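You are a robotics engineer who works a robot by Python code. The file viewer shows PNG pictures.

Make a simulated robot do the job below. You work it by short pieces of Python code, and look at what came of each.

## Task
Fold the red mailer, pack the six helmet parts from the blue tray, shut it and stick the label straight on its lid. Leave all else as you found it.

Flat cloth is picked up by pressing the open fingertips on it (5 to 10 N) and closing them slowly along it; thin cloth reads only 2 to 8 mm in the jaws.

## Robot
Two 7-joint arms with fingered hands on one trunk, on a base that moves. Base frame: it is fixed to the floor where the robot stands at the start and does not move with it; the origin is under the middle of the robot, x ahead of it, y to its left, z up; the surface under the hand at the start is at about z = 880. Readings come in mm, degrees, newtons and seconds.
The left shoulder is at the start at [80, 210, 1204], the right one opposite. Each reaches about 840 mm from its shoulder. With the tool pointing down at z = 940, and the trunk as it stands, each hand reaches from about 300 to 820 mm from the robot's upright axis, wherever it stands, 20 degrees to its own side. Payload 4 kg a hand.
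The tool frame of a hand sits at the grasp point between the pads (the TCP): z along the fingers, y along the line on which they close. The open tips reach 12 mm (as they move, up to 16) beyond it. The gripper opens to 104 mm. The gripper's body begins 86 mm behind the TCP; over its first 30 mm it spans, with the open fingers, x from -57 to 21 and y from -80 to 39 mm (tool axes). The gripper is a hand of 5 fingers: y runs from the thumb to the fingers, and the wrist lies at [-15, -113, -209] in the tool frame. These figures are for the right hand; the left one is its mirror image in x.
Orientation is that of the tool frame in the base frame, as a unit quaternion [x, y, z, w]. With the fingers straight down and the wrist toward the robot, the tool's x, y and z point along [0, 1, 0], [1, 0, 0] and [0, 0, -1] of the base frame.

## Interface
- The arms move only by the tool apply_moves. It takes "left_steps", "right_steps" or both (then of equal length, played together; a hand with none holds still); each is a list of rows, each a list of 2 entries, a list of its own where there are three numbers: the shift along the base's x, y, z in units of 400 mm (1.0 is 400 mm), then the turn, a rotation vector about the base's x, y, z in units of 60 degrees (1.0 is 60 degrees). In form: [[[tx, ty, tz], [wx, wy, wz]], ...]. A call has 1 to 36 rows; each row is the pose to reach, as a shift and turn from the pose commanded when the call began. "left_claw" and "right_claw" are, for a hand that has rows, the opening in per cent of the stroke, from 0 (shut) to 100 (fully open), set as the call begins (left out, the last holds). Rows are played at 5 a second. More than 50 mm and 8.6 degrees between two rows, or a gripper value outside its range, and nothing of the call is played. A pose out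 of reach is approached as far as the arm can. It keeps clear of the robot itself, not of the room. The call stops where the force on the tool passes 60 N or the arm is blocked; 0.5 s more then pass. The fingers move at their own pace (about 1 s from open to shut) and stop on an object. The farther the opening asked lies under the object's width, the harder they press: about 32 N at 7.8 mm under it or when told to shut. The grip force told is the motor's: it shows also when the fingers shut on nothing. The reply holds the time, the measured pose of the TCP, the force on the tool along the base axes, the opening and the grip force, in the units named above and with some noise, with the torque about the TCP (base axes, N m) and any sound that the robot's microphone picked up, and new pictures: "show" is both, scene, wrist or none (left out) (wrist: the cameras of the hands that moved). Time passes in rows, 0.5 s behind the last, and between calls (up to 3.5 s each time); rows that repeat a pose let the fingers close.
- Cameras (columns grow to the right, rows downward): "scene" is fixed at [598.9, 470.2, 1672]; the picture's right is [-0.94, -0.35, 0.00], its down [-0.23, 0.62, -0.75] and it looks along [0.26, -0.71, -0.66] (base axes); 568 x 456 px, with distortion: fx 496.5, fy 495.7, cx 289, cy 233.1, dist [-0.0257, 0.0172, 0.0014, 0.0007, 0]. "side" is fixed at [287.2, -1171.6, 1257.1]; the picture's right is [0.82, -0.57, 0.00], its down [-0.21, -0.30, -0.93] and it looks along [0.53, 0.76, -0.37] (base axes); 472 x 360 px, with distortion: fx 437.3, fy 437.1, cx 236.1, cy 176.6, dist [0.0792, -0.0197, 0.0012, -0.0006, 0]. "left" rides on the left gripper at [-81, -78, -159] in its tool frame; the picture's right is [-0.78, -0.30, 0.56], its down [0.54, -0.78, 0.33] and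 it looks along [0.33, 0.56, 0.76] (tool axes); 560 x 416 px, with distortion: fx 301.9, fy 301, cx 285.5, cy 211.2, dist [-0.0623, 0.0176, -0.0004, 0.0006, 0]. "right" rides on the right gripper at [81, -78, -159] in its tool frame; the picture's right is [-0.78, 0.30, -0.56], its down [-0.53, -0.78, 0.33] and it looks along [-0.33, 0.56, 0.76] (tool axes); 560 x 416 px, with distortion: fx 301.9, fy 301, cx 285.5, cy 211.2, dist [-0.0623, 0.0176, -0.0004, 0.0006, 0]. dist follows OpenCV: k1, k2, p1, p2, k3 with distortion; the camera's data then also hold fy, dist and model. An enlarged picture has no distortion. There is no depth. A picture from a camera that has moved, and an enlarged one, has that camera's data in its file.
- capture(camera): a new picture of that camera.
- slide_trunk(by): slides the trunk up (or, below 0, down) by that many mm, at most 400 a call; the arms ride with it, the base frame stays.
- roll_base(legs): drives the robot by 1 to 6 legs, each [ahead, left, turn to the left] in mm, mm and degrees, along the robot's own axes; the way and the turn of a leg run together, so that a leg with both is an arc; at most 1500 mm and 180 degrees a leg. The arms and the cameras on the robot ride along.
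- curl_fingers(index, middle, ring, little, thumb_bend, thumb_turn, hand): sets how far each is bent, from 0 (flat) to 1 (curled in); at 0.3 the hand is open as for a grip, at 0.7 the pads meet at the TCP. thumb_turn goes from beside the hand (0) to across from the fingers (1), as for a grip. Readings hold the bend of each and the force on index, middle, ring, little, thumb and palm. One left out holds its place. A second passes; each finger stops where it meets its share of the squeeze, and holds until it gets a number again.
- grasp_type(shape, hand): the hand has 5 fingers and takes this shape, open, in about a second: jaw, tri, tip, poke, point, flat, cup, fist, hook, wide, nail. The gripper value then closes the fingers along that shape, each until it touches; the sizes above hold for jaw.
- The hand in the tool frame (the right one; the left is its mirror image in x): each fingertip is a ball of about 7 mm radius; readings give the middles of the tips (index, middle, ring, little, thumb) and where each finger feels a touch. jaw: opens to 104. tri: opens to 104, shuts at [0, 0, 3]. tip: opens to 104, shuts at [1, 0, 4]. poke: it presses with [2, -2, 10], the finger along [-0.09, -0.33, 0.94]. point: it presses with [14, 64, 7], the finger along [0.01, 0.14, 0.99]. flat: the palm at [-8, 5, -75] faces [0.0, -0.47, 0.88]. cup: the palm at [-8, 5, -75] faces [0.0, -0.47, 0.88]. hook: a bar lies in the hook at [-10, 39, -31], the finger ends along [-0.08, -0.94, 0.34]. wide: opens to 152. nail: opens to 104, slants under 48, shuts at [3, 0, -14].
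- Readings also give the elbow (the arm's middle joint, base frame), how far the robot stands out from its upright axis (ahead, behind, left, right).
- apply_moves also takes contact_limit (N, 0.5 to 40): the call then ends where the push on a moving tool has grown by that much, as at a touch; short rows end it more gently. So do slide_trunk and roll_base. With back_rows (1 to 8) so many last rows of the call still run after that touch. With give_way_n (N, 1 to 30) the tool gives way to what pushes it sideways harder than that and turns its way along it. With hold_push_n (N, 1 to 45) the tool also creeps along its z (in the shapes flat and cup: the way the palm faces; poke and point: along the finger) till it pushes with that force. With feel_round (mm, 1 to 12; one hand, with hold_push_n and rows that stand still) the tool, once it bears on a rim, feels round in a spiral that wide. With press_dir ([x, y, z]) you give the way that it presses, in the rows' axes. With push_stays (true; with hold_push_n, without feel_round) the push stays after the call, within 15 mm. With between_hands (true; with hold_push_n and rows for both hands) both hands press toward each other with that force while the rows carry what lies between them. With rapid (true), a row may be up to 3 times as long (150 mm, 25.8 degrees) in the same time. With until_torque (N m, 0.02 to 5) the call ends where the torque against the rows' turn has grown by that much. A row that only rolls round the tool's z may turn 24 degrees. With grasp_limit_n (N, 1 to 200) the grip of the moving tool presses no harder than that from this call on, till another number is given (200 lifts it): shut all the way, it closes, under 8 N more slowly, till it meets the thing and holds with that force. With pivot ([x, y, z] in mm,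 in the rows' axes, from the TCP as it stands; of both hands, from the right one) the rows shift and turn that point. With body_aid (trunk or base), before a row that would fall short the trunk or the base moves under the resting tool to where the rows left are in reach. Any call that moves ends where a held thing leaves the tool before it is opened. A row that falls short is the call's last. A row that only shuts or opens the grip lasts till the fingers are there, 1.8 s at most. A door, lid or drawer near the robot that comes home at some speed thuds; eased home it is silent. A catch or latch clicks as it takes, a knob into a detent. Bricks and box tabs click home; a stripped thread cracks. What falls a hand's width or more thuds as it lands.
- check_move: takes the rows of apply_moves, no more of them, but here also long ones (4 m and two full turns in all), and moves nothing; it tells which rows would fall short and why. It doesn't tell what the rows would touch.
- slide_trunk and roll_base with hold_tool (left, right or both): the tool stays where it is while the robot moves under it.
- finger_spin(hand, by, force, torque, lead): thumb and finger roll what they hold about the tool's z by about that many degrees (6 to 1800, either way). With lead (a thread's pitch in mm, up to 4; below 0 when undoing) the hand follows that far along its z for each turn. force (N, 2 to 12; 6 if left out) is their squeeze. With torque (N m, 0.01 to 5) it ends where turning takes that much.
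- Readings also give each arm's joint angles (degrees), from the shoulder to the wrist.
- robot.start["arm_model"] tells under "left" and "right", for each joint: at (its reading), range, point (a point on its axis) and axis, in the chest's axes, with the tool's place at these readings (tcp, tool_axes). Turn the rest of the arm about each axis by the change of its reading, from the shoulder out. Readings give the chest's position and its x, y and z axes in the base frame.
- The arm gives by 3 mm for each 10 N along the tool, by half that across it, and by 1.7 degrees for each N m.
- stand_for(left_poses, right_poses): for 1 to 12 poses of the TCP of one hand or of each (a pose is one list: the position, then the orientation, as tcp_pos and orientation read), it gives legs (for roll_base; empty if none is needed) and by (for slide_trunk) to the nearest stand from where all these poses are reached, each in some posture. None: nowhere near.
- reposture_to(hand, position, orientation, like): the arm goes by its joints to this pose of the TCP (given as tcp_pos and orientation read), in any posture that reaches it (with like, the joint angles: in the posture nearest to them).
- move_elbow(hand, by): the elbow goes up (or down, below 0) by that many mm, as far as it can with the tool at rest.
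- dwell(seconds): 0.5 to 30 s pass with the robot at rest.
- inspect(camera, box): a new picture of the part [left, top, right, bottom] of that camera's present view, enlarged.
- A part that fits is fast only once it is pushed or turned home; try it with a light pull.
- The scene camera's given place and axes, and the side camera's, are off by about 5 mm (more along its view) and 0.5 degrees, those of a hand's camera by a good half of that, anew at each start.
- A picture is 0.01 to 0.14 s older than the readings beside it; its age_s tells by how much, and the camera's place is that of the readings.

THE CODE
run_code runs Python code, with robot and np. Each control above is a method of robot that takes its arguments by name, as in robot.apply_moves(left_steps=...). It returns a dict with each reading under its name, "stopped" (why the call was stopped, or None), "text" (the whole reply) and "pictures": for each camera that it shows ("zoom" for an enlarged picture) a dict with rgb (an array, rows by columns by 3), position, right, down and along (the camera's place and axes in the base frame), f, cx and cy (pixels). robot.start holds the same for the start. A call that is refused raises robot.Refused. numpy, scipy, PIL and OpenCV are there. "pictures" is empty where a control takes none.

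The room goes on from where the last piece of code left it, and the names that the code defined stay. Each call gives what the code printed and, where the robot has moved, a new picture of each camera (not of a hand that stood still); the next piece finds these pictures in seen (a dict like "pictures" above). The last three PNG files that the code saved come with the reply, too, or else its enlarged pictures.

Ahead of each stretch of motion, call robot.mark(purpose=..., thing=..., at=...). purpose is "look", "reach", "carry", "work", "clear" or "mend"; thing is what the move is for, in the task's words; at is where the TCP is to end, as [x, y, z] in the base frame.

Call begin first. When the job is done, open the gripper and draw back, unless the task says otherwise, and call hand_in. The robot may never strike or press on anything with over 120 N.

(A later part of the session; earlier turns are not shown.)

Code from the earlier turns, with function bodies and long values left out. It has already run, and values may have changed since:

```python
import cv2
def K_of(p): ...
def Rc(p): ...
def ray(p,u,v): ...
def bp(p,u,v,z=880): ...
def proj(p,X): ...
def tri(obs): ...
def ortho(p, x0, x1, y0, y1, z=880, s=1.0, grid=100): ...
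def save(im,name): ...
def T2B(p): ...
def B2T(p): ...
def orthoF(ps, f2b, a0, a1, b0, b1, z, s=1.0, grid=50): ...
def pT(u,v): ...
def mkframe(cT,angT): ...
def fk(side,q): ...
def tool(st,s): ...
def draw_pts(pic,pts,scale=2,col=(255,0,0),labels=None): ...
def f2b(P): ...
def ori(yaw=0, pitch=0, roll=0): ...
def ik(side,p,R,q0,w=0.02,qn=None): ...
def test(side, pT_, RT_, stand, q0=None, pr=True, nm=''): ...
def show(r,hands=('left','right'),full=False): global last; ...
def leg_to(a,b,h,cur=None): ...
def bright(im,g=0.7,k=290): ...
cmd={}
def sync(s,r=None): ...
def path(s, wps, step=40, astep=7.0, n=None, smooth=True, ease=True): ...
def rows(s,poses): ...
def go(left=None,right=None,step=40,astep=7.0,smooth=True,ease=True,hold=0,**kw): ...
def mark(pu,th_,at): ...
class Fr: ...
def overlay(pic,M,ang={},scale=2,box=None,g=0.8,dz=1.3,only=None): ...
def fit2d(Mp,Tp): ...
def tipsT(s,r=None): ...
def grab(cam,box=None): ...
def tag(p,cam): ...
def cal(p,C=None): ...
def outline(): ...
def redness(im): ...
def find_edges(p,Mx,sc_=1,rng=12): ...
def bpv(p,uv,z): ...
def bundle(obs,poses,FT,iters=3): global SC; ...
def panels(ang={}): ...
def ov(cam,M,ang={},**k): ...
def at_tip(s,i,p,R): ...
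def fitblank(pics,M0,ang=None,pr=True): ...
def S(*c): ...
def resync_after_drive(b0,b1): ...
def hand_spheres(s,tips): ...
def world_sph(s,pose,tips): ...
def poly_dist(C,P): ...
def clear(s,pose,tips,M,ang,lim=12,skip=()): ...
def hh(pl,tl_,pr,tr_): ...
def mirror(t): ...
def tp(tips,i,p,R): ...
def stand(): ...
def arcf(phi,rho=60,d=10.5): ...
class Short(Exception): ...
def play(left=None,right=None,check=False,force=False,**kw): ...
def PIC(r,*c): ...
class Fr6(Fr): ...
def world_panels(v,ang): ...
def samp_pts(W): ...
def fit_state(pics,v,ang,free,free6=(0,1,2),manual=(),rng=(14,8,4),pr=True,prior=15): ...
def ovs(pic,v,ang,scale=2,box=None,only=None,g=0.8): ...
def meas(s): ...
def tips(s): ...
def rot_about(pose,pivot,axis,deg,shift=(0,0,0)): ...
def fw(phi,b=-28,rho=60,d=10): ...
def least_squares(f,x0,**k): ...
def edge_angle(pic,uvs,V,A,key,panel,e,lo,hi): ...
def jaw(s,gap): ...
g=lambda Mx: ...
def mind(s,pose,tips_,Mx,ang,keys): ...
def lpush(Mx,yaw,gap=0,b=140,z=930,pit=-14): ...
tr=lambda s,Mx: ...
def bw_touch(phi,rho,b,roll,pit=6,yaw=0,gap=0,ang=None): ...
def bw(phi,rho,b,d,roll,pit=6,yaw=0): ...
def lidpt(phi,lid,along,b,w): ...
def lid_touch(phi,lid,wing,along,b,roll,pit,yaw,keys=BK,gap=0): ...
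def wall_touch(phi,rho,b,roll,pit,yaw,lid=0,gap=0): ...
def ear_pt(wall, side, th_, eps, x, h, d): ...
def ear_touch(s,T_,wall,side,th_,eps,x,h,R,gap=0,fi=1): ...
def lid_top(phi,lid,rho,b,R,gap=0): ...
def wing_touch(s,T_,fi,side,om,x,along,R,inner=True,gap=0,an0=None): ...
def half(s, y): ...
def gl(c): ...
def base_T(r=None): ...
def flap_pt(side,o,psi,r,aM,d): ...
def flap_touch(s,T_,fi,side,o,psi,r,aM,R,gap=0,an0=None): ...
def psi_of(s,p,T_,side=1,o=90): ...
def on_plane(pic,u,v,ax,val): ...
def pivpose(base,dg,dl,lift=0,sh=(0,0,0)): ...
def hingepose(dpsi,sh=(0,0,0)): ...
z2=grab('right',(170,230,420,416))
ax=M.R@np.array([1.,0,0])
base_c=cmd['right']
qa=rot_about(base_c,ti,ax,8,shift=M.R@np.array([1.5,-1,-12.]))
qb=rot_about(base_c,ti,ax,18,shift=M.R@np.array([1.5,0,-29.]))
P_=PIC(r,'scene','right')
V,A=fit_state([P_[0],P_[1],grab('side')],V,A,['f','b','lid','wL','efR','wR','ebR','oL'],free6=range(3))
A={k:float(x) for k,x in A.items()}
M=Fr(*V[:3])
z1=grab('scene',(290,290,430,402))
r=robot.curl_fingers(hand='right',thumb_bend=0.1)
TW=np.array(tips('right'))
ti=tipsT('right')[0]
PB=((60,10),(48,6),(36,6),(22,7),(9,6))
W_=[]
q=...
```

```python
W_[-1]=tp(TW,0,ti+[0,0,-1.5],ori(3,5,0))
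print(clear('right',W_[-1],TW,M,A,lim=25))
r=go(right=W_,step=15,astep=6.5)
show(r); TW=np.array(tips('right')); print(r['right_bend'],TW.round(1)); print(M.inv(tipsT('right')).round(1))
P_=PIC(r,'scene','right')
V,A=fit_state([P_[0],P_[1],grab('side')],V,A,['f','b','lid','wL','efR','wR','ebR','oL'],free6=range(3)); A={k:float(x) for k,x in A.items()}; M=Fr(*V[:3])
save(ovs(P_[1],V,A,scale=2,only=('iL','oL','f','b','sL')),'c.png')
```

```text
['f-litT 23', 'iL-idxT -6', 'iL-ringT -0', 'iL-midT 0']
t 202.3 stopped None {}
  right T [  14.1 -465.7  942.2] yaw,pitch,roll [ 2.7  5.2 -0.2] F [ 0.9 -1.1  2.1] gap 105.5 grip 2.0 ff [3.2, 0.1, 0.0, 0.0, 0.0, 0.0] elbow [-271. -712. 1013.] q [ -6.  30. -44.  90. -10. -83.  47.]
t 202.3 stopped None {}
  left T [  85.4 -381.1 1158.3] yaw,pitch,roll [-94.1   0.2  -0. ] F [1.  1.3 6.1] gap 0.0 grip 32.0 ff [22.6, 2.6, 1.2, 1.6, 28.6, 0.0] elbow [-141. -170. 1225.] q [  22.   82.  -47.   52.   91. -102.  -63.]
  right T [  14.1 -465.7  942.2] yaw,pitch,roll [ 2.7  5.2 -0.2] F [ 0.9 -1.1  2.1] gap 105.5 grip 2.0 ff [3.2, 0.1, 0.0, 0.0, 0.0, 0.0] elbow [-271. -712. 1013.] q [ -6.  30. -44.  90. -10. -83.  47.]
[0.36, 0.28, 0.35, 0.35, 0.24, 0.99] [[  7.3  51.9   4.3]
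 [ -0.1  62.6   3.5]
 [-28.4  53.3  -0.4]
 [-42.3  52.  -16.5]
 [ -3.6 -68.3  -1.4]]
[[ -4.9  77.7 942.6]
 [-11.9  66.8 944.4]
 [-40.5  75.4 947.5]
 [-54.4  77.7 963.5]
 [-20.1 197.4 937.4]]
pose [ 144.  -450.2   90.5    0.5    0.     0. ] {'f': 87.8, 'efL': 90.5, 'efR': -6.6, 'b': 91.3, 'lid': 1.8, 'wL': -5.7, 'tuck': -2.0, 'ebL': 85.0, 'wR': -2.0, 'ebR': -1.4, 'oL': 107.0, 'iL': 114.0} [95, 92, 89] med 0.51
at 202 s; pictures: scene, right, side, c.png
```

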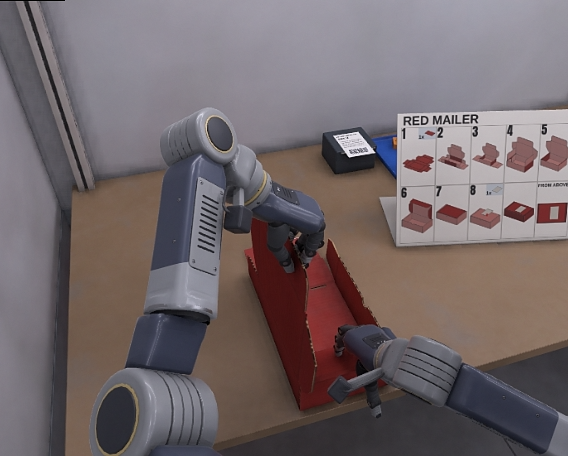

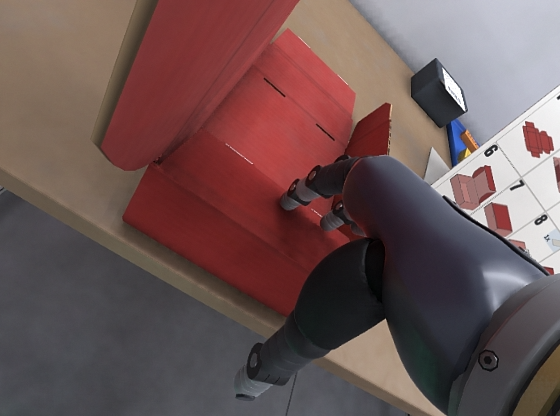

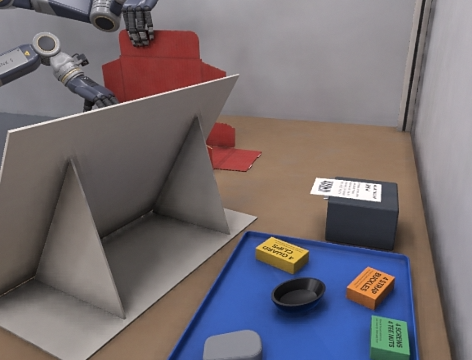

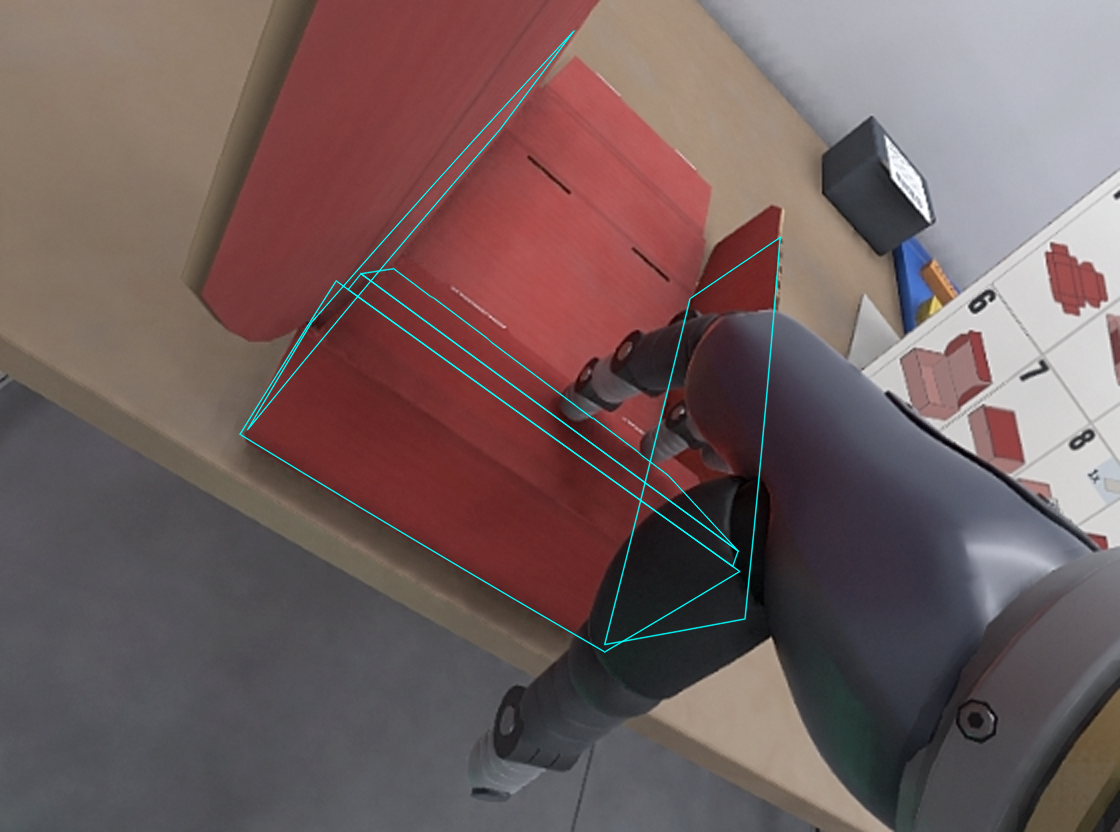

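```python
A['oL']=89; A['iL']=115
r=robot.curl_fingers(hand='right',thumb_bend=0.69,middle=0.36); show(r,('right',))
TW=np.array(tips('right')); print(r['right_bend'],TW.round(1)); print(M.inv(tipsT('right')).round(1))
```

```text
t 203.5 stopped None {}
  right T [  14.3 -466.   942.2] yaw,pitch,roll [ 2.9  5.2 -0.5] F [ 1.5 -1.4  2.6] gap 49.4 grip 1.6 ff [0.4, 2.4, 0.0, 0.0, 0.0, 0.0] elbow [-273. -712. 1017.] q [ -6.  30. -44.  90. -10. -83.  47.]
[0.36, 0.37, 0.35, 0.35, 0.7, 1.0] [[  7.3  51.9   4.3]
 [-11.9  49.9   4.3]
 [-28.4  53.3  -0.4]
 [-42.3  52.  -16.5]
 [  3.5 -12.8   4. ]]
[[ -5.2  78.1 942.6]
 [-24.4  79.3 942.5]
 [-40.7  75.7 947.7]
 [-54.6  77.8 963.7]
 [-11.7 142.4 937. ]]
at 203 s; pictures: scene, right, side
```

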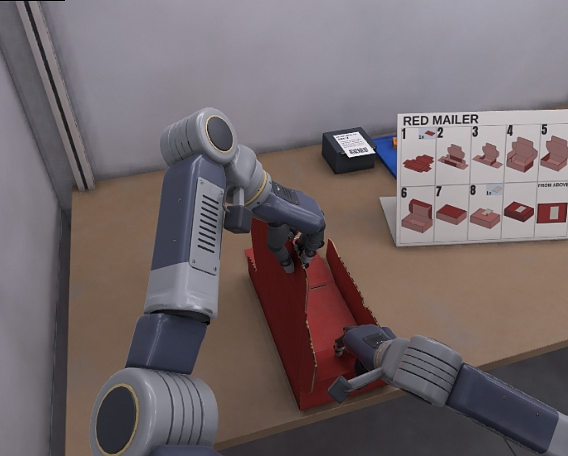

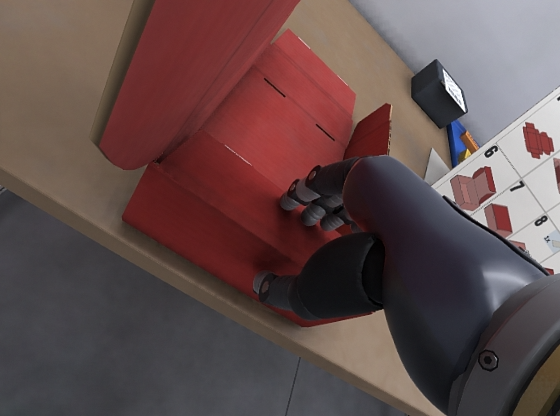

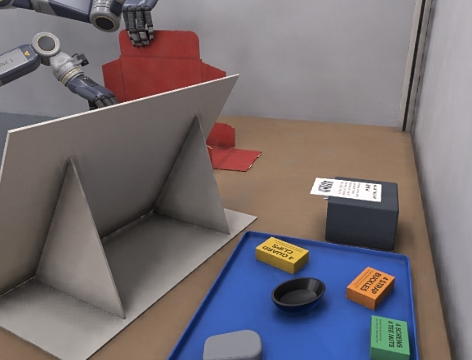

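```python
q=(cmd['right'][0]+M.R@np.array([8,-1.5,-20.]),cmd['right'][1]); print(clear('right',q,TW,M,{**A,'iL':140},lim=14))
mark('work','red mailer: near inner wall, pressed out against the ears',q[0])
r=go(right=[q],step=7)
print(M.inv(tipsT('right')).round(1))
if not r['stopped'] and np.linalg.norm(r['right_ft_force'])<9:
    r=robot.curl_fingers(hand='right',index=0.68,middle=0.68,ring=0.68,little=0.6); show(r); print(r['text'][-400:] if 'click' in r['text'] else 'no click')
    TW=np.array(tips('right')); print(r['right_bend'],TW.round(1)); print(M.inv(tipsT('right')).round(1))
z2=grab('right',(110,100,390,308)); save(cv2.resize(bright(z2['rgb']),None,fx=1.5,fy=1.5),'b.png')
```

```text
['efL-thT 5', 'efL-th 8', 'ebL-thT 2', 'ebL-th 4', 'oL-thT 1', 'oL-th 3', 'sL-th 9', 'iL-midT 3', 'iL-idxT 4', 'iL-idx 8']
t 204.8 stopped None {}
  right T [  15.5 -457.5  923.1] yaw,pitch,roll [ 2.9  5.4 -0.4] F [ 2.3 -0.9  2.2] gap 46.5 grip 1.3 ff [1.0, 1.9, 0.0, 0.1, 0.1, 0.1] elbow [-277. -715. 1016.] q [ -6.  30. -46.  88. -11. -80.  50.]
[[  4.3  76.5 923.8]
 [-11.3  77.5 924.9]
 [-32.2  74.4 928.7]
 [-46.1  76.6 944.7]
 [ -2.4 138.1 918.8]]
t 206.2 stopped None {}
  left T [  86.  -380.2 1158.4] yaw,pitch,roll [-94.1   0.1   0.1] F [-0.8  0.3  7.4] gap 0.0 grip 31.6 ff [21.2, 3.0, 1.8, 1.6, 28.2, 0.1] elbow [-141. -170. 1225.] q [  22.   82.  -47.   52.   91. -103.  -63.]
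  right T [  14.  -455.8  923.2] yaw,pitch,roll [ 3.3  5.  -0.5] F [ 2.8  0.5 -0.7] gap 35.2 grip 2.8 ff [0.0, 0.0, 3.5, 0.0, 1.5, 0.0] elbow [-275. -717. 1013.] q [ -6.  30. -46.  87. -10. -80.  50.]
no click
[0.43, 0.52, 0.53, 0.57, 0.67, 1.0] [[  6.5  40.4   4.6]
 [-11.   31.2   1.8]
 [-31.6  27.9   3.3]
 [-43.   26.3 -10.2]
 [  3.1  -8.8   2.5]]
[[  4.   89.8 922. ]
 [-13.9  98.4 924.2]
 [-34.6 100.5 922.6]
 [-46.  102.7 936. ]
 [ -1.7 138.8 919.9]]
at 206 s; pictures: scene, right, side, b.png
```

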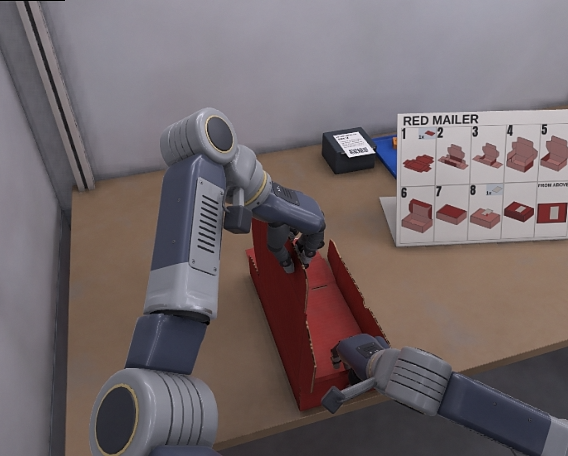

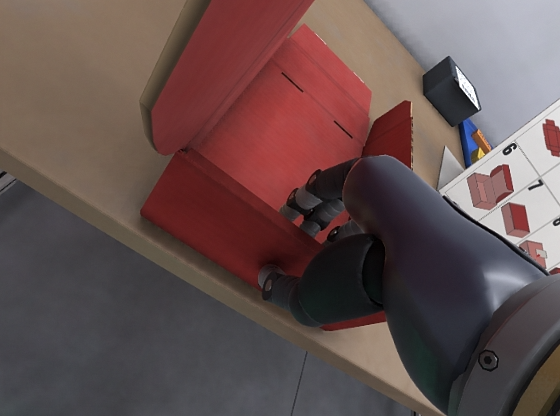

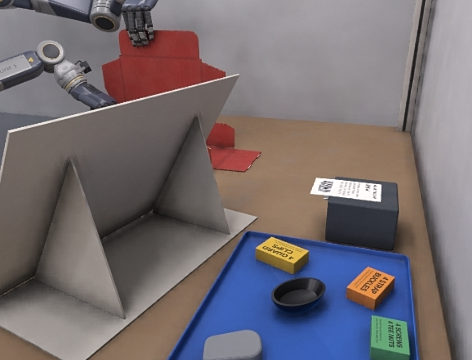

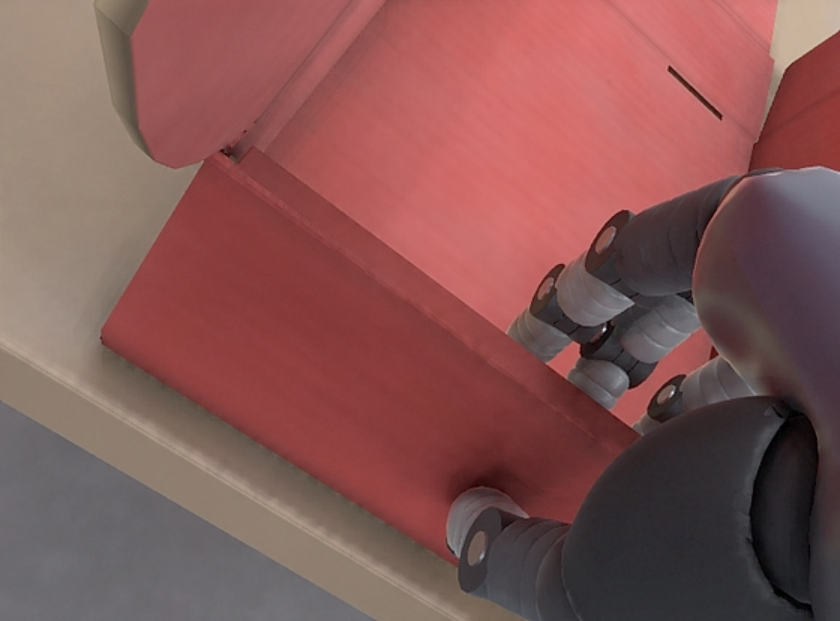

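```python
r=robot.curl_fingers(hand='right',index=0.75,middle=0.75,ring=0.75,little=0.7); show(r); print([l for l in r['text'].split('\n') if 'click' in l or 'sound' in l or 'hear' in l])
TW=np.array(tips('right')); print(r['right_bend'],TW.round(1)); print(M.inv(tipsT('right')).round(1))
pics=[grab('scene'),grab('right'),grab('side')]; A['iL']=175;A['oL']=90
V,A=fit_state(pics,V,A,['f','b','lid','wL','efR','wR','ebR'],free6=range(3)); A={k:float(x) for k,x in A.items()}; M=Fr(*V[:3])
print(M.inv(tipsT('right')).round(1))
z2=grab('right',(110,100,390,308)); save(cv2.resize(bright(z2['rgb']),None,fx=1.5,fy=1.5),'b.png')
```

```text
t 207.8 stopped None {}
  left T [  85.8 -379.9 1158.5] yaw,pitch,roll [-94.1   0.2   0.1] F [-2.1  0.1  8.3] gap 0.0 grip 31.7 ff [20.8, 3.3, 2.2, 2.5, 29.0, 0.1] elbow [-141. -170. 1225.] q [  22.   82.  -47.   52.   91. -103.  -63.]
  right T [  15.4 -459.1  924.6] yaw,pitch,roll [ 3.3  5.  -0.4] F [3.4 0.9 1.3] gap 16.9 grip 15.4 ff [6.0, 5.1, 0.0, 4.8, 14.2, 0.0] elbow [-273. -714. 1015.] q [ -6.  30. -46.  87. -10. -80.  49.]
[]
[0.61, 0.65, 0.61, 0.67, 0.65, 1.0] [[  7.8  18.3   3.7]
 [-11.3  17.1  -0.6]
 [-28.5  18.1   1.3]
 [-44.   10.3 -11.3]
 [  0.7 -12.1   3.1]]
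[[  0.9 110.6 922.5]
 [-18.2 111.3 926.8]
 [-35.3 109.3 925.1]
 [-51.1 117.4 937.1]
 [ -7.6 140.6 920.5]]
pose [ 140.6 -456.5   88.5    0.5    0.     0. ] {'f': 88.2, 'efL': 90.5, 'efR': -6.9, 'b': 92.4, 'lid': -0.9, 'wL': -6.9, 'tuck': -2.0, 'ebL': 85.0, 'wR': -3.8, 'ebR': -3.2, 'oL': 90.0, 'iL': 175.0} [94, 99, 94] med 0.69
[[  3.4 107.3 922.5]
 [-15.7 107.3 926.8]
 [-32.8 104.7 925.1]
 [-48.9 112.3 937.1]
 [ -6.2 137.  920.5]]
at 208 s; pictures: scene, right, side, b.png
```

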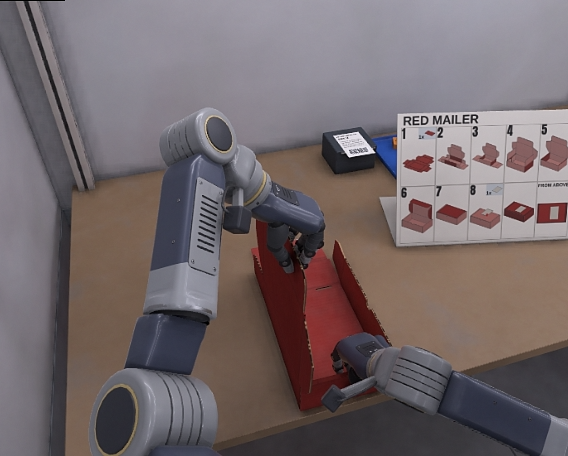

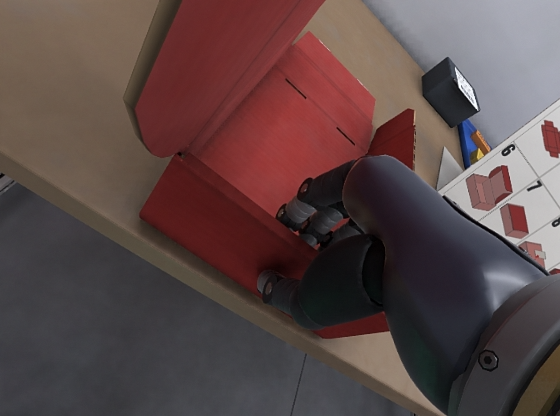

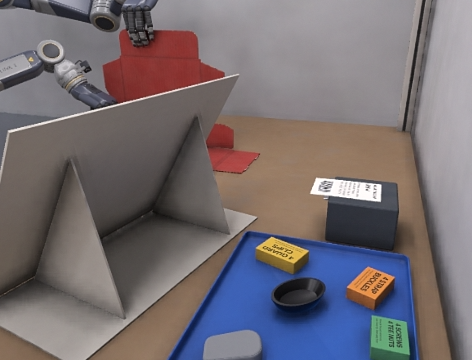

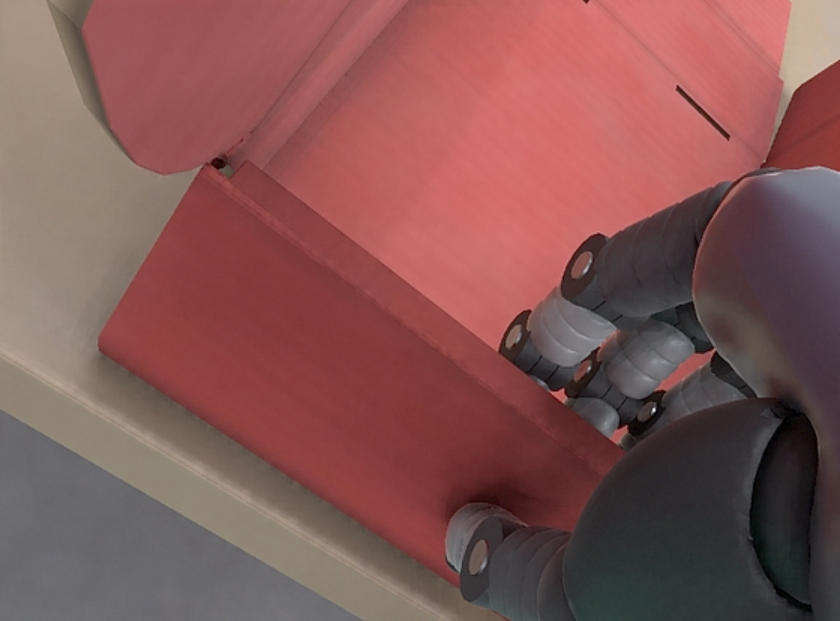

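```python
r=play(right=[cmd['right']]*4,rc=0,grasp_limit_n=200); show(r,('left',))
TW=np.array(tips('right')); print(r['right_bend'],TW.round(1)); print(M.inv(tipsT('right')).round(1))
z2=grab('right',(110,100,390,308)); save(cv2.resize(bright(z2['rgb']),None,fx=1.5,fy=1.5),'b.png')
```

```text
t 208.7 stopped None {}
  right T [  11.9 -456.9  923.6] yaw,pitch,roll [ 3.2  5.2 -0.2] F [-1.3  2.   3. ] gap 19.2 grip 32.5 ff [14.9, 7.0, 3.9, 0.0, 27.1, 0.1] elbow [-276. -713. 1016.] q [ -6.  30. -46.  87. -11. -80.  50.]
t 208.7 stopped None {}
  left T [  85.8 -380.1 1158.5] yaw,pitch,roll [-94.3   0.1   0.1] F [-0.7 -0.5  6.9] gap 0.0 grip 31.9 ff [20.8, 3.3, 2.0, 2.4, 28.8, 0.1] elbow [-138. -173. 1225.] q [  22.   82.  -47.   52.   91. -103.  -63.]
[0.61, 0.62, 0.62, 0.65, 0.67, 1.0] [[  5.9  19.7   4.3]
 [-11.   19.5   2.8]
 [-27.6  17.3   0.3]
 [-41.9  16.6 -13.1]
 [  1.2  -9.4   1.5]]
[[  3.7 109.3 921.1]
 [-13.2 108.2 922.6]
 [-29.9 109.3 925. ]
 [-44.2 110.  938.3]
 [ -3.4 138.  921.3]]
at 209 s; pictures: scene, side, b.png
```

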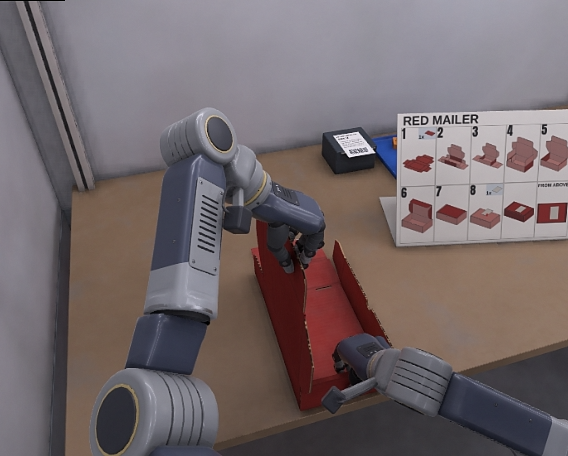

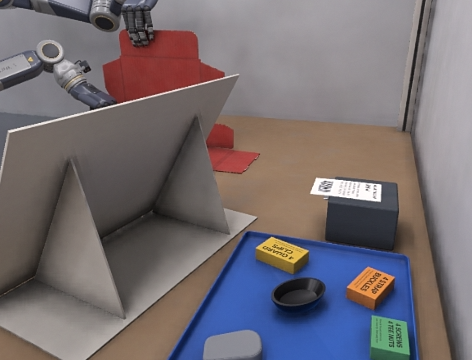

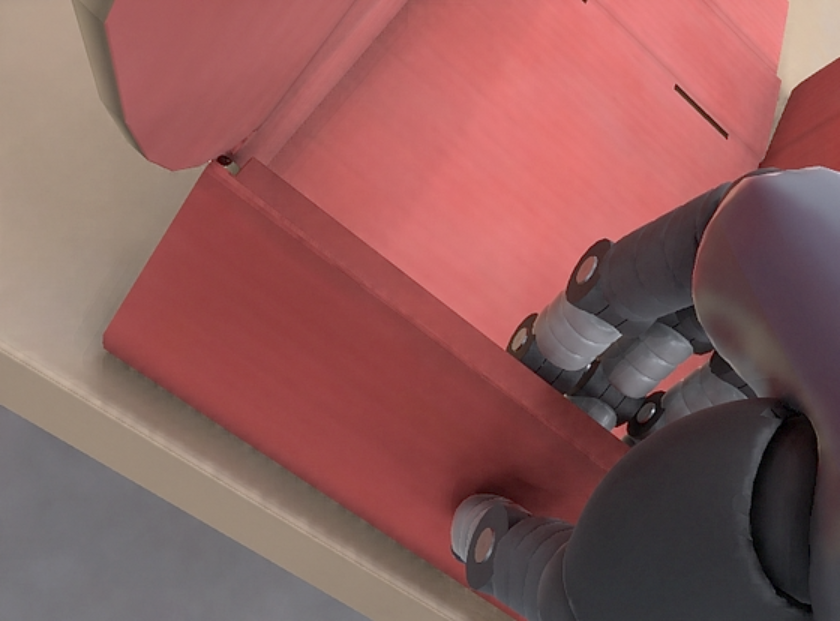

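```python
sync('right'); q=(cmd['right'][0]+M.R@np.array([6,-8,-22.]),ori(0,3,0)); print(M.inv(q[0]),clear('right',q,jaw('right',26),M,{**A,'iL':166},lim=14))
mark('work','red mailer: near inner wall, pressed out at the tabs',q[0])
r=go(right=[q],step=8,rc=26)
print(M.inv(tipsT('right')).round(1))
q2=(q[0]+M.R@np.array([0,5,0.]),q[1])
r=play(right=[q2]*4,rc=0); show(r,('left',))
TW=np.array(tips('right')); print(r['right_bend'],TW.round(1)); print(M.inv(tipsT('right')).round(1))
z2=grab('right',(110,100,390,308)); save(cv2.resize(bright(z2['rgb']),None,fx=1.5,fy=1.5),'b.png')
```

```text
[  2.2 120.7 901.6] ['base-midT 6', 'base-idxT 6', 'base-thT 8', 'efL-thT 6', 'efL-th 7', 'ebL-thT -3', 'ebL-th -2', 'wL-cam 9', 'oL-thT 1', 'oL-th 2', 'sL-th 5', 'iL-idxT -1', 'iL-midT -0', 'iL-ringT 2', 'table-thT 7']
t 210.0 stopped None {}
  right T [  20.5 -453.   901.4] yaw,pitch,roll [-0.2  2.5 -0.2] F [-1.8  0.4  2.4] gap 30.4 grip 9.8 ff [0.5, 0.0, 0.8, 0.0, 3.2, 0.0] elbow [-264. -706. 1019.] q [ -9.  32. -45.  80.  -9. -80.  54.]
[[  6.9  96.3 898.4]
 [ -9.9  94.2 898.7]
 [-27.2  97.7 902.5]
 [-40.6  97.6 913.9]
 [  0.1 139.3 897.8]]
t 211.3 stopped None {}
  right T [  17.3 -452.3  899.1] yaw,pitch,roll [-0.3  2.2 -0.4] F [-3.1 -0.8  0. ] gap 15.5 grip 31.9 ff [12.5, 5.4, 2.8, 0.9, 24.4, 0.0] elbow [-265. -707. 1019.] q [ -9.  31. -45.  81. -10. -80.  54.]
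t 211.3 stopped None {}
  left T [  86.  -382.1 1158.1] yaw,pitch,roll [-93.9   0.    0.2] F [3.1 0.5 8. ] gap 0.0 grip 32.0 ff [23.4, 3.8, 1.4, 0.1, 28.6, 0.1] elbow [-142. -170. 1226.] q [  22.   82.  -47.   52.   90. -102.  -63.]
[0.67, 0.65, 0.64, 0.63, 0.68, 1.0] [[  5.7  14.3   2.3]
 [-11.7  16.3   2.3]
 [-27.2  16.3  -1. ]
 [-41.5  18.  -10.9]
 [ -0.1  -3.3   0.9]]
[[  7.  109.1 897.3]
 [-10.4 106.8 897.5]
 [-25.9 106.6 900.9]
 [-40.1 104.9 910.9]
 [  0.8 126.7 898.1]]
at 211 s; pictures: scene, right, side, b.png
```

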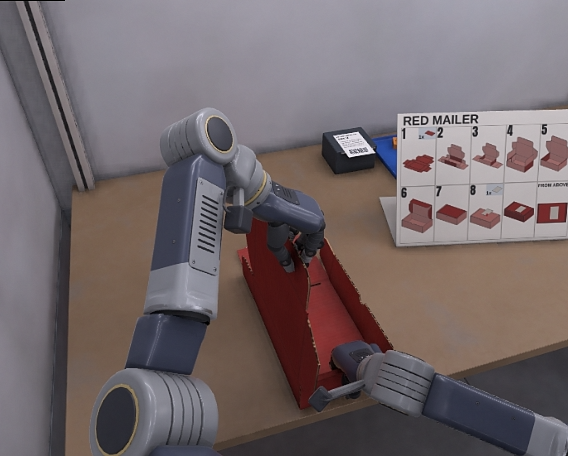

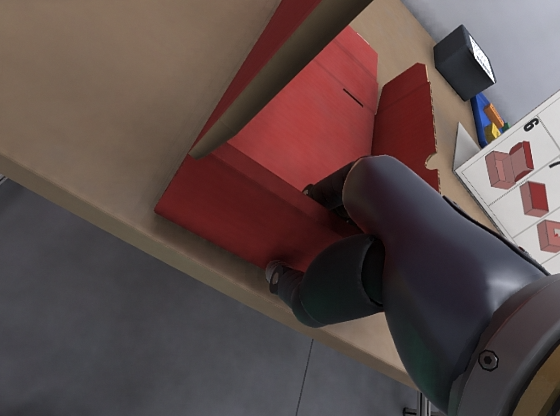

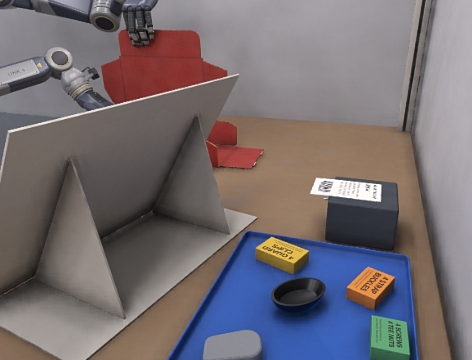

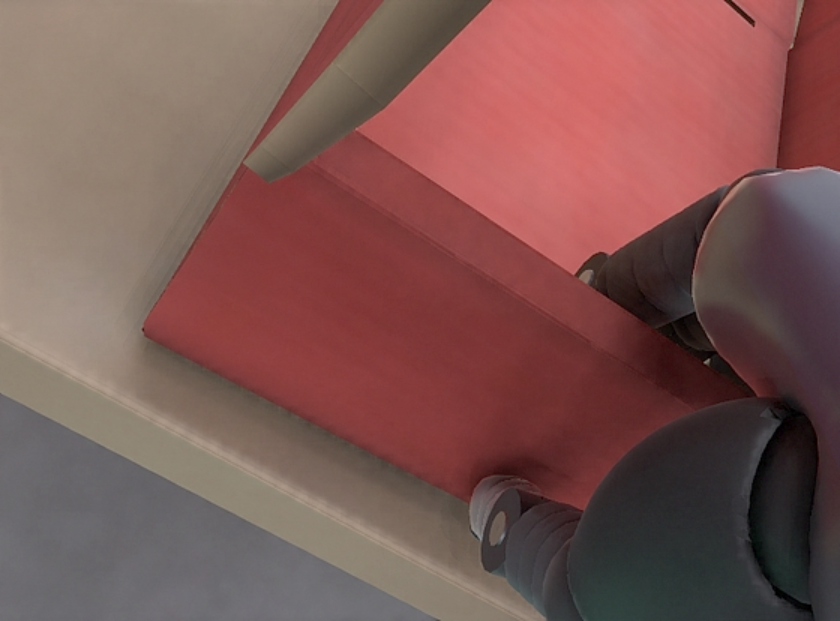

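```python
sync('right')
mark('work','red mailer: near inner wall, pressed down into its slots',cmd['right'][0]+[0,0,-4])
r=play(right=[cmd['right']]*5,hold_push_n=24); show(r,('left',))
print(r['text'])
TW=np.array(tips('right')); print(M.inv(tipsT('right')).round(1))
z2=grab('right',(110,100,390,308)); save(cv2.resize(bright(z2['rgb']),None,fx=1.5,fy=1.5),'b.png')
```

```text
off right [ 1.6  1.8 -3. ] ang 1.2
t 212.6 stopped None {}
  right T [  18.9 -450.5  896.1] yaw,pitch,roll [ 0.1  3.3 -0. ] F [-11.3  -4.4  23.2] gap 15.1 grip 31.8 ff [13.0, 6.0, 2.4, 2.6, 35.2, 0.0] elbow [-268. -709. 1016.] q [ -9.  31. -45.  80. -11. -78.  54.]
t 212.6 stopped None {}
  left T [  83.6 -382.  1158.9] yaw,pitch,roll [-93.8   0.2   0.4] F [ 3.4 -0.6  8. ] gap 0.0 grip 31.4 ff [23.2, 3.5, 1.4, 0.1, 28.5, 0.1] elbow [-139. -171. 1227.] q [  22.   82.  -47.   51.   90. -102.  -64.]
time: 212.6
left_tcp_pos: [763.4, -11.3, 1158.9]
left_orientation: [0.882, -0.471, 0.002, 0.003]
left_ft_force: [1.6, -3.1, 8.0]
left_mean force: [1.86, -2.54, 7.79]
left_still pressing with: 8
left_wrist_torque: [-0.02, -0.07, 0.1]
left_finger_gap: 0.0
left_grasp_force: 31.4
left_shape: jaw
left_bend: [0.7, 0.71, 0.71, 0.72, 0.68, 1.0]
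left_finger forces: [23.2, 3.5, 1.4, 0.1, 28.5, 0.1]
left_fingertips: [[-5.9, 2.5, 3.5], [9.7, 3.0, 2.2], [27.8, 1.2, 0.0], [41.6, 1.3, -13.4], [0.3, -8.8, 2.3]]
left_touch: [[-5.4, -1.0, 4.6], [9.9, -2.0, 2.4], [26.9, -4.0, -0.6], -, [1.3, -3.3, 3.1]]
left_joint angles: [21.5, 81.7, -47.0, 51.2, 90.3, -102.2, -63.5]
left_elbow: [795.1, 294.1, 1226.9]
right_tcp_pos: [669.6, -1.9, 896.1]
right_orientation: [0.946, 0.323, 0.009, 0.027]
right_ft_force: [-10.4, 6.3, 23.2]
right_mean force: [-7.34, 4.79, 16.21]
right_wrist_torque: [-0.06, 0.0, 0.12]
right_finger_gap: 15.1
right_grasp_force: 31.8
right_shape: jaw
right_bend: [0.67, 0.66, 0.64, 0.65, 0.68, 1.0]
right_finger forces: [13.0, 6.0, 2.4, 2.6, 35.2, 0.0]
right_fingertips: [[4.7, 12.2, 3.0], [-11.7, 16.3, 2.3], [-26.9, 15.5, 0.2], [-42.7, 16.5, -13.3], [-1.6, -4.0, 0.8]]
right_touch: [[5.3, 9.6, 2.2], [-12.1, 10.0, 2.0], [-26.9, 11.1, -1.0], [-42.9, 12.2, -12.7], [-1.0, 0.0, -0.3]]
right_joint angles: [-9.0, 30.7, -45.1, 80.3, -10.7, -78.1, 54.2]
right_elbow: [289.9, 67.9, 1016.3]
right joints allow a turn about the tool's z of: [100.0, -150.0]
trunk travel left (down, up): [-657.0, 183.0]
robot x, y, heading: [316.5, 369.6, -52.4]
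stands out: [644.0, 270.0, 404.0, 284.0]
chest position: [315.9, 370.8, 1282.3]
chest axes: [[0.6079, -0.7941, 0.0014], [0.7941, 0.6079, 0.0004], [-0.0012, 0.0009, 1.0]]
[[  7.8 109.6 893.8]
 [ -8.4 105.1 894.7]
 [-23.7 105.6 896.8]
 [-39.4 104.9 910.3]
 [  1.1 125.7 895.1]]
at 213 s; pictures: scene, side, b.png
```

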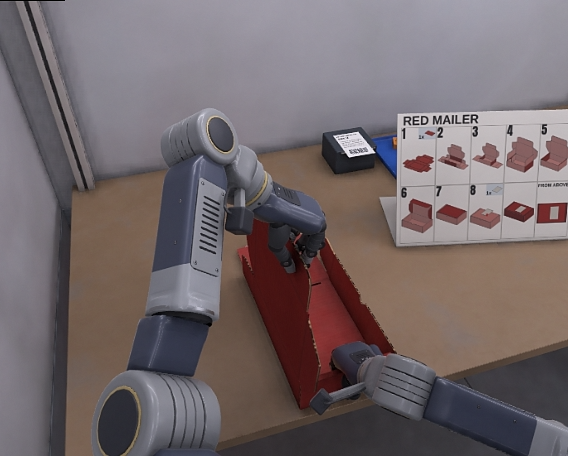

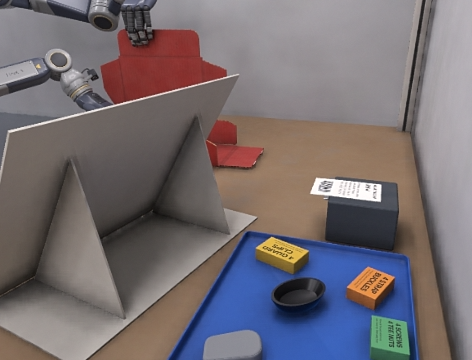

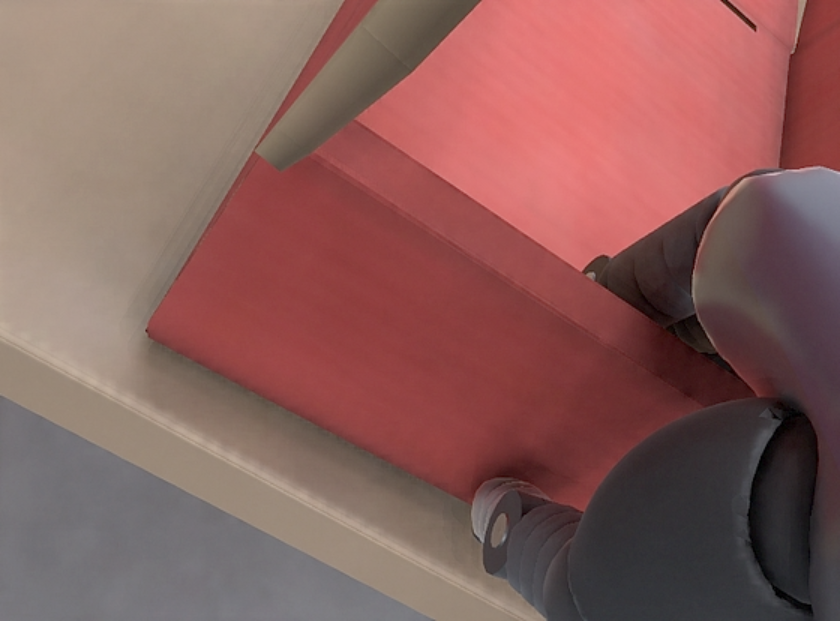

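```python
pics=[grab('scene'),grab('right'),grab('side')]; A['iL']=180;A['oL']=90
V0=V.copy(); V0[:3]=[152,-452,93]
V,A=fit_state(pics,V0,A,['f','b','lid','wL','efR','wR','ebR'],free6=range(3),rng=(18,10,5)); A={k:float(x) for k,x in A.items()}; M=Fr(*V[:3])
print(M.inv(tipsT('right')).round(1))
z2=grab('right',(190,140,330,244)); save(ovs(z2,V,A,scale=1.5,only=('oL','sL','iL')),'b.png')
z1=grab('scene',(300,340,360,388)); save(ovs(z1,V,A,scale=1.5,only=('oL','sL','iL')),'a.png')
save(ovs(pics[0],V,A,scale=3,box=(230,220,480,456)),'c.png')
```

```text
pose [ 146.6 -446.6   92.8    0.5    0.     0. ] {'f': 85.5, 'efL': 90.5, 'efR': -4.8, 'b': 87.7, 'lid': 7.1, 'wL': -2.8, 'tuck': -2.0, 'ebL': 85.0, 'wR': 0.9, 'ebR': -2.2, 'oL': 90.0, 'iL': 180.0} [86, 89, 99] med 0.87
[[  6.4 115.2 893.8]
 [-10.2 111.9 894.7]
 [-25.3 113.5 896.8]
 [-41.1 114.  910.3]
 [  0.8 131.8 895.1]]
at 213 s; pictures: b.png, a.png, c.png
```

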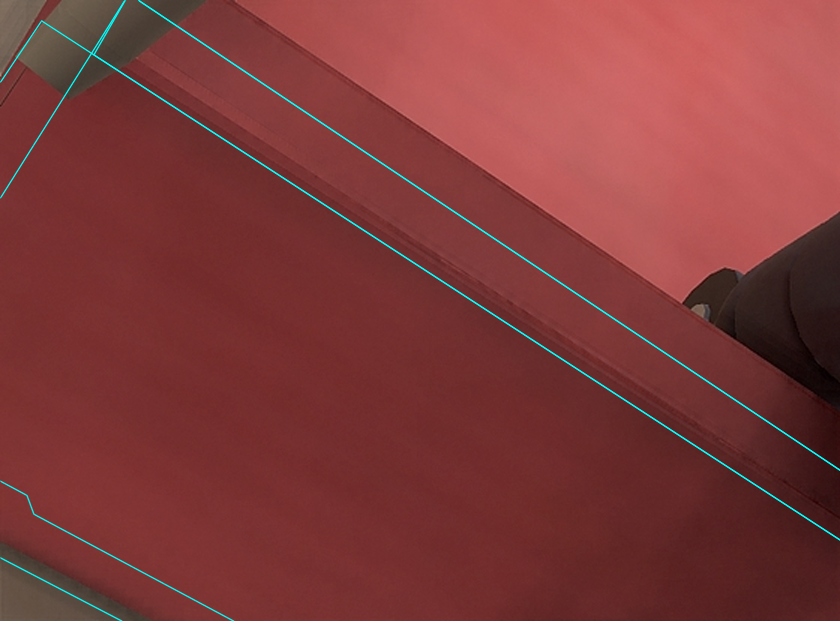

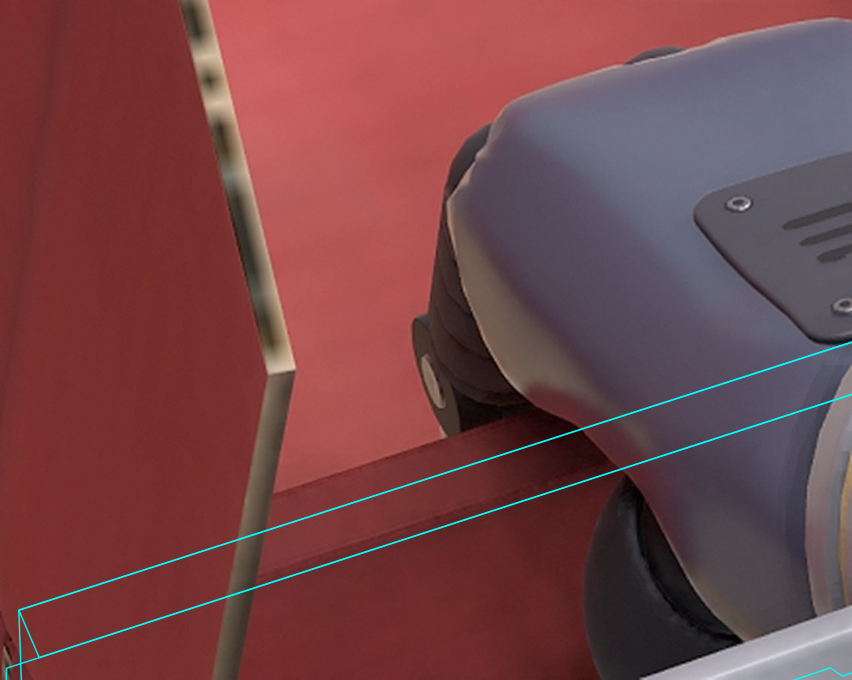

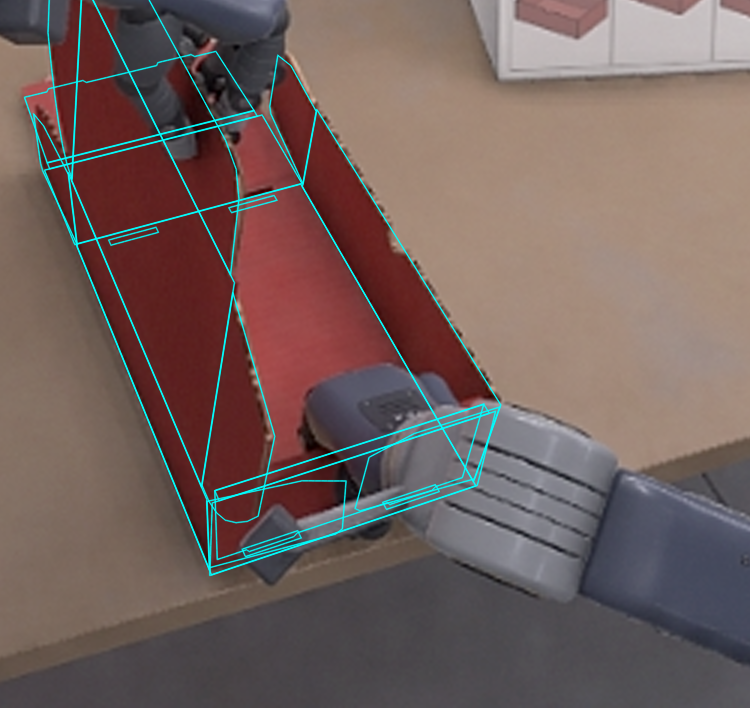

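```python
V[0]+=4.5; M=Fr(*V[:3]); sync('right')
print(M.inv(tipsT('right')).round(1), M.inv(cmd['right'][0]).round(1))
Rq=ori(2.8,4,0)
for rho in (-22,22):
    R_=ori(2.8,4,rho); print(rho,'palm edge',(M.R.T@R_@np.array([-50,8,-73.])).round(0),'ring',(M.R.T@R_@np.array([-27,14,0.])).round(0))
```

```text
[[  6.6 119.7 893.8]
 [-10.  116.4 894.7]
 [-25.1 118.  896.8]
 [-40.9 118.5 910.3]
 [  1.  136.3 895.1]] [  2.5 132.2 896.1]
-22 palm edge [-19.  -3.  87.] ring [-25. -14.  11.]
22 palm edge [-74.  -3.  49.] ring [-25. -14.  -9.]
at 213 s; pictures: none, as the robot has not moved
```

```python
q=(M([20,125,917]),ori(2.8,4,21)); qm=(M([12,125,908]),ori(1.5,3.5,9))
print(clear('right',q,jaw('right',14),M,A,lim=10))
mark('work','red mailer: near inner wall, palm on its top',q[0])
r=go(right=[qm,q],step=8,astep=5,rc=14)
print(M.inv(tipsT('right')).round(1), r['right_touch'])
z2=grab('right',(110,100,390,308)); save(cv2.resize(bright(z2['rgb']),None,fx=1.5,fy=1.5),'b.png')
```

```text
['efL-ringT 8', 'efL-litT 9', 'ebL-thT -4', 'ebL-th -2', 'oL-thT -1', 'oL-th 1', 'sL-th 6', 'sL-lit 8', 'sL-idx 9', 'iL-idxT 5', 'iL-midT 5', 'iL-thT 6']
  off right [  0.3  -1.7 -14.4] ang 1.2
t 214.3 stopped None {'heard': 'click, click'}
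  right T [  25.6 -434.3  902.6] yaw,pitch,roll [ 2.6  3.1 20.1] F [-4.8 -1.8  0.7] gap 13.1 grip 0.0 ff [1.8, 1.3, 0.3, 0.2, 9.1, 4.1] elbow [-305. -726.  999.] q [ -2.  24. -40.  85.   1. -62.  50.]
  !! heard: click, click
[[ 23.6 113.2 902.6]
 [  8.  113.  896.2]
 [ -6.8 110.5 893.8]
 [-26.3 108.3 899.3]
 [ 16.6 133.6 901. ]] [[5.1, 5.5, 2.3], [-12.5, 5.6, 1.3], [-27.3, 8.4, -0.8], None, [-2.4, -3.1, 2.1]]
at 214 s; pictures: scene, right, side, b.png
```

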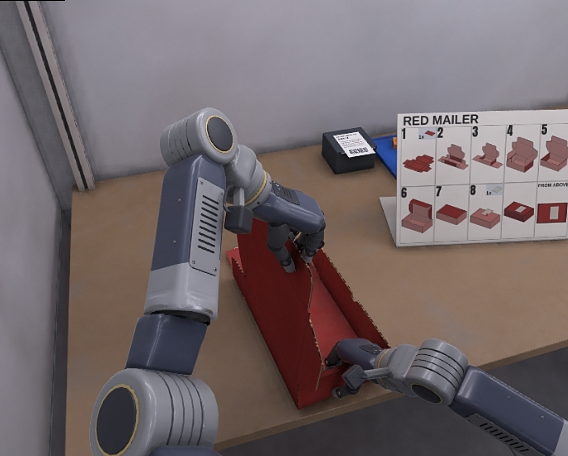

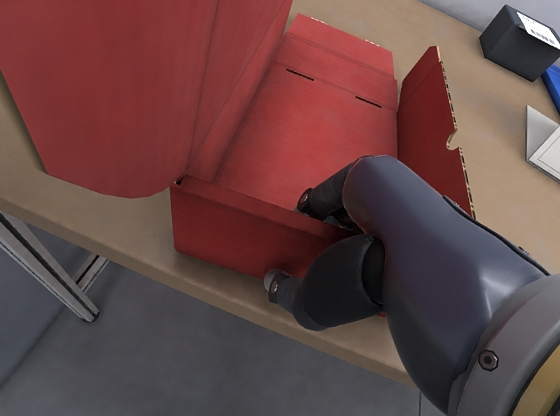

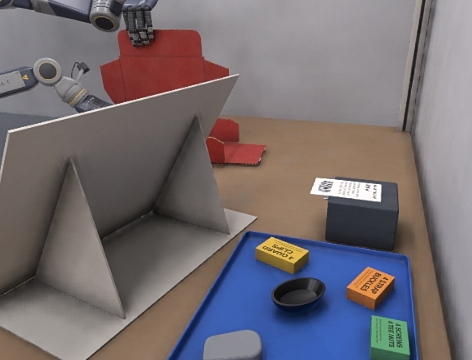

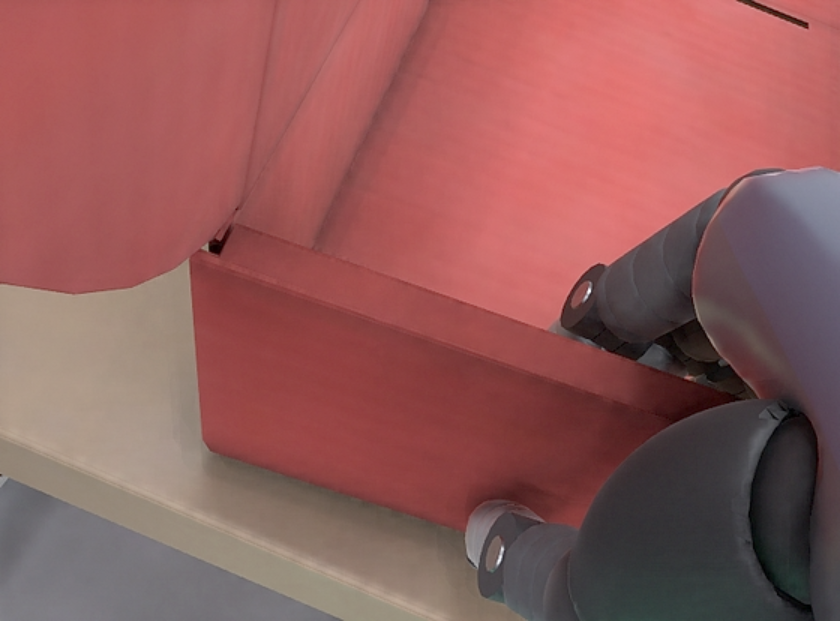

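```python
pics=[grab('scene'),grab('right'),grab('side')]
V0=V.copy(); V0[:3]=[153,-440,95]
V,A=fit_state(pics,V0,A,['f','b','lid','wL','efR','wR','ebR'],free6=range(3),rng=(18,10,5)); A={k:float(x) for k,x in A.items()}; M=Fr(*V[:3])
save(ovs(pics[0],V,A,scale=3,box=(200,220,450,456)),'c.png')
print(M.inv(tipsT('right')).round(1)); print(cmd['left'][0],meas('left')[0],cmd['right'][0],meas('right')[0])
print(world_panels(V,A)['tuck'].round(0))
```

```text
pose [ 153.2 -436.6   96.2    0.5    0.     0. ] {'f': 85.9, 'efL': 90.5, 'efR': -5.5, 'b': 88.1, 'lid': 4.1, 'wL': 2.6, 'tuck': -2.0, 'ebL': 85.0, 'wR': 4.9, 'ebR': -1.9, 'oL': 90.0, 'iL': 180.0} [97, 91, 102] med 0.99
[[ 20.6 114.7 902.6]
 [  5.  115.4 896.2]
 [-10.  113.8 893.8]
 [-29.5 112.9 899.3]
 [ 14.8 135.5 901. ]]
[  85.8 -384.  1156.5] [  86.9 -381.8 1159.2] [  26.3 -434.   902.3] [  25.6 -434.3  902.6]
[[ 259. -344. 1122.]
 [ 259. -344. 1174.]
 [ 253. -345. 1187.]
 [ 239. -347. 1192.]
 [  50. -367. 1192.]
 [  36. -369. 1187.]
 [  30. -369. 1174.]
 [  30. -369. 1122.]]
at 214 s; pictures: c.png
```

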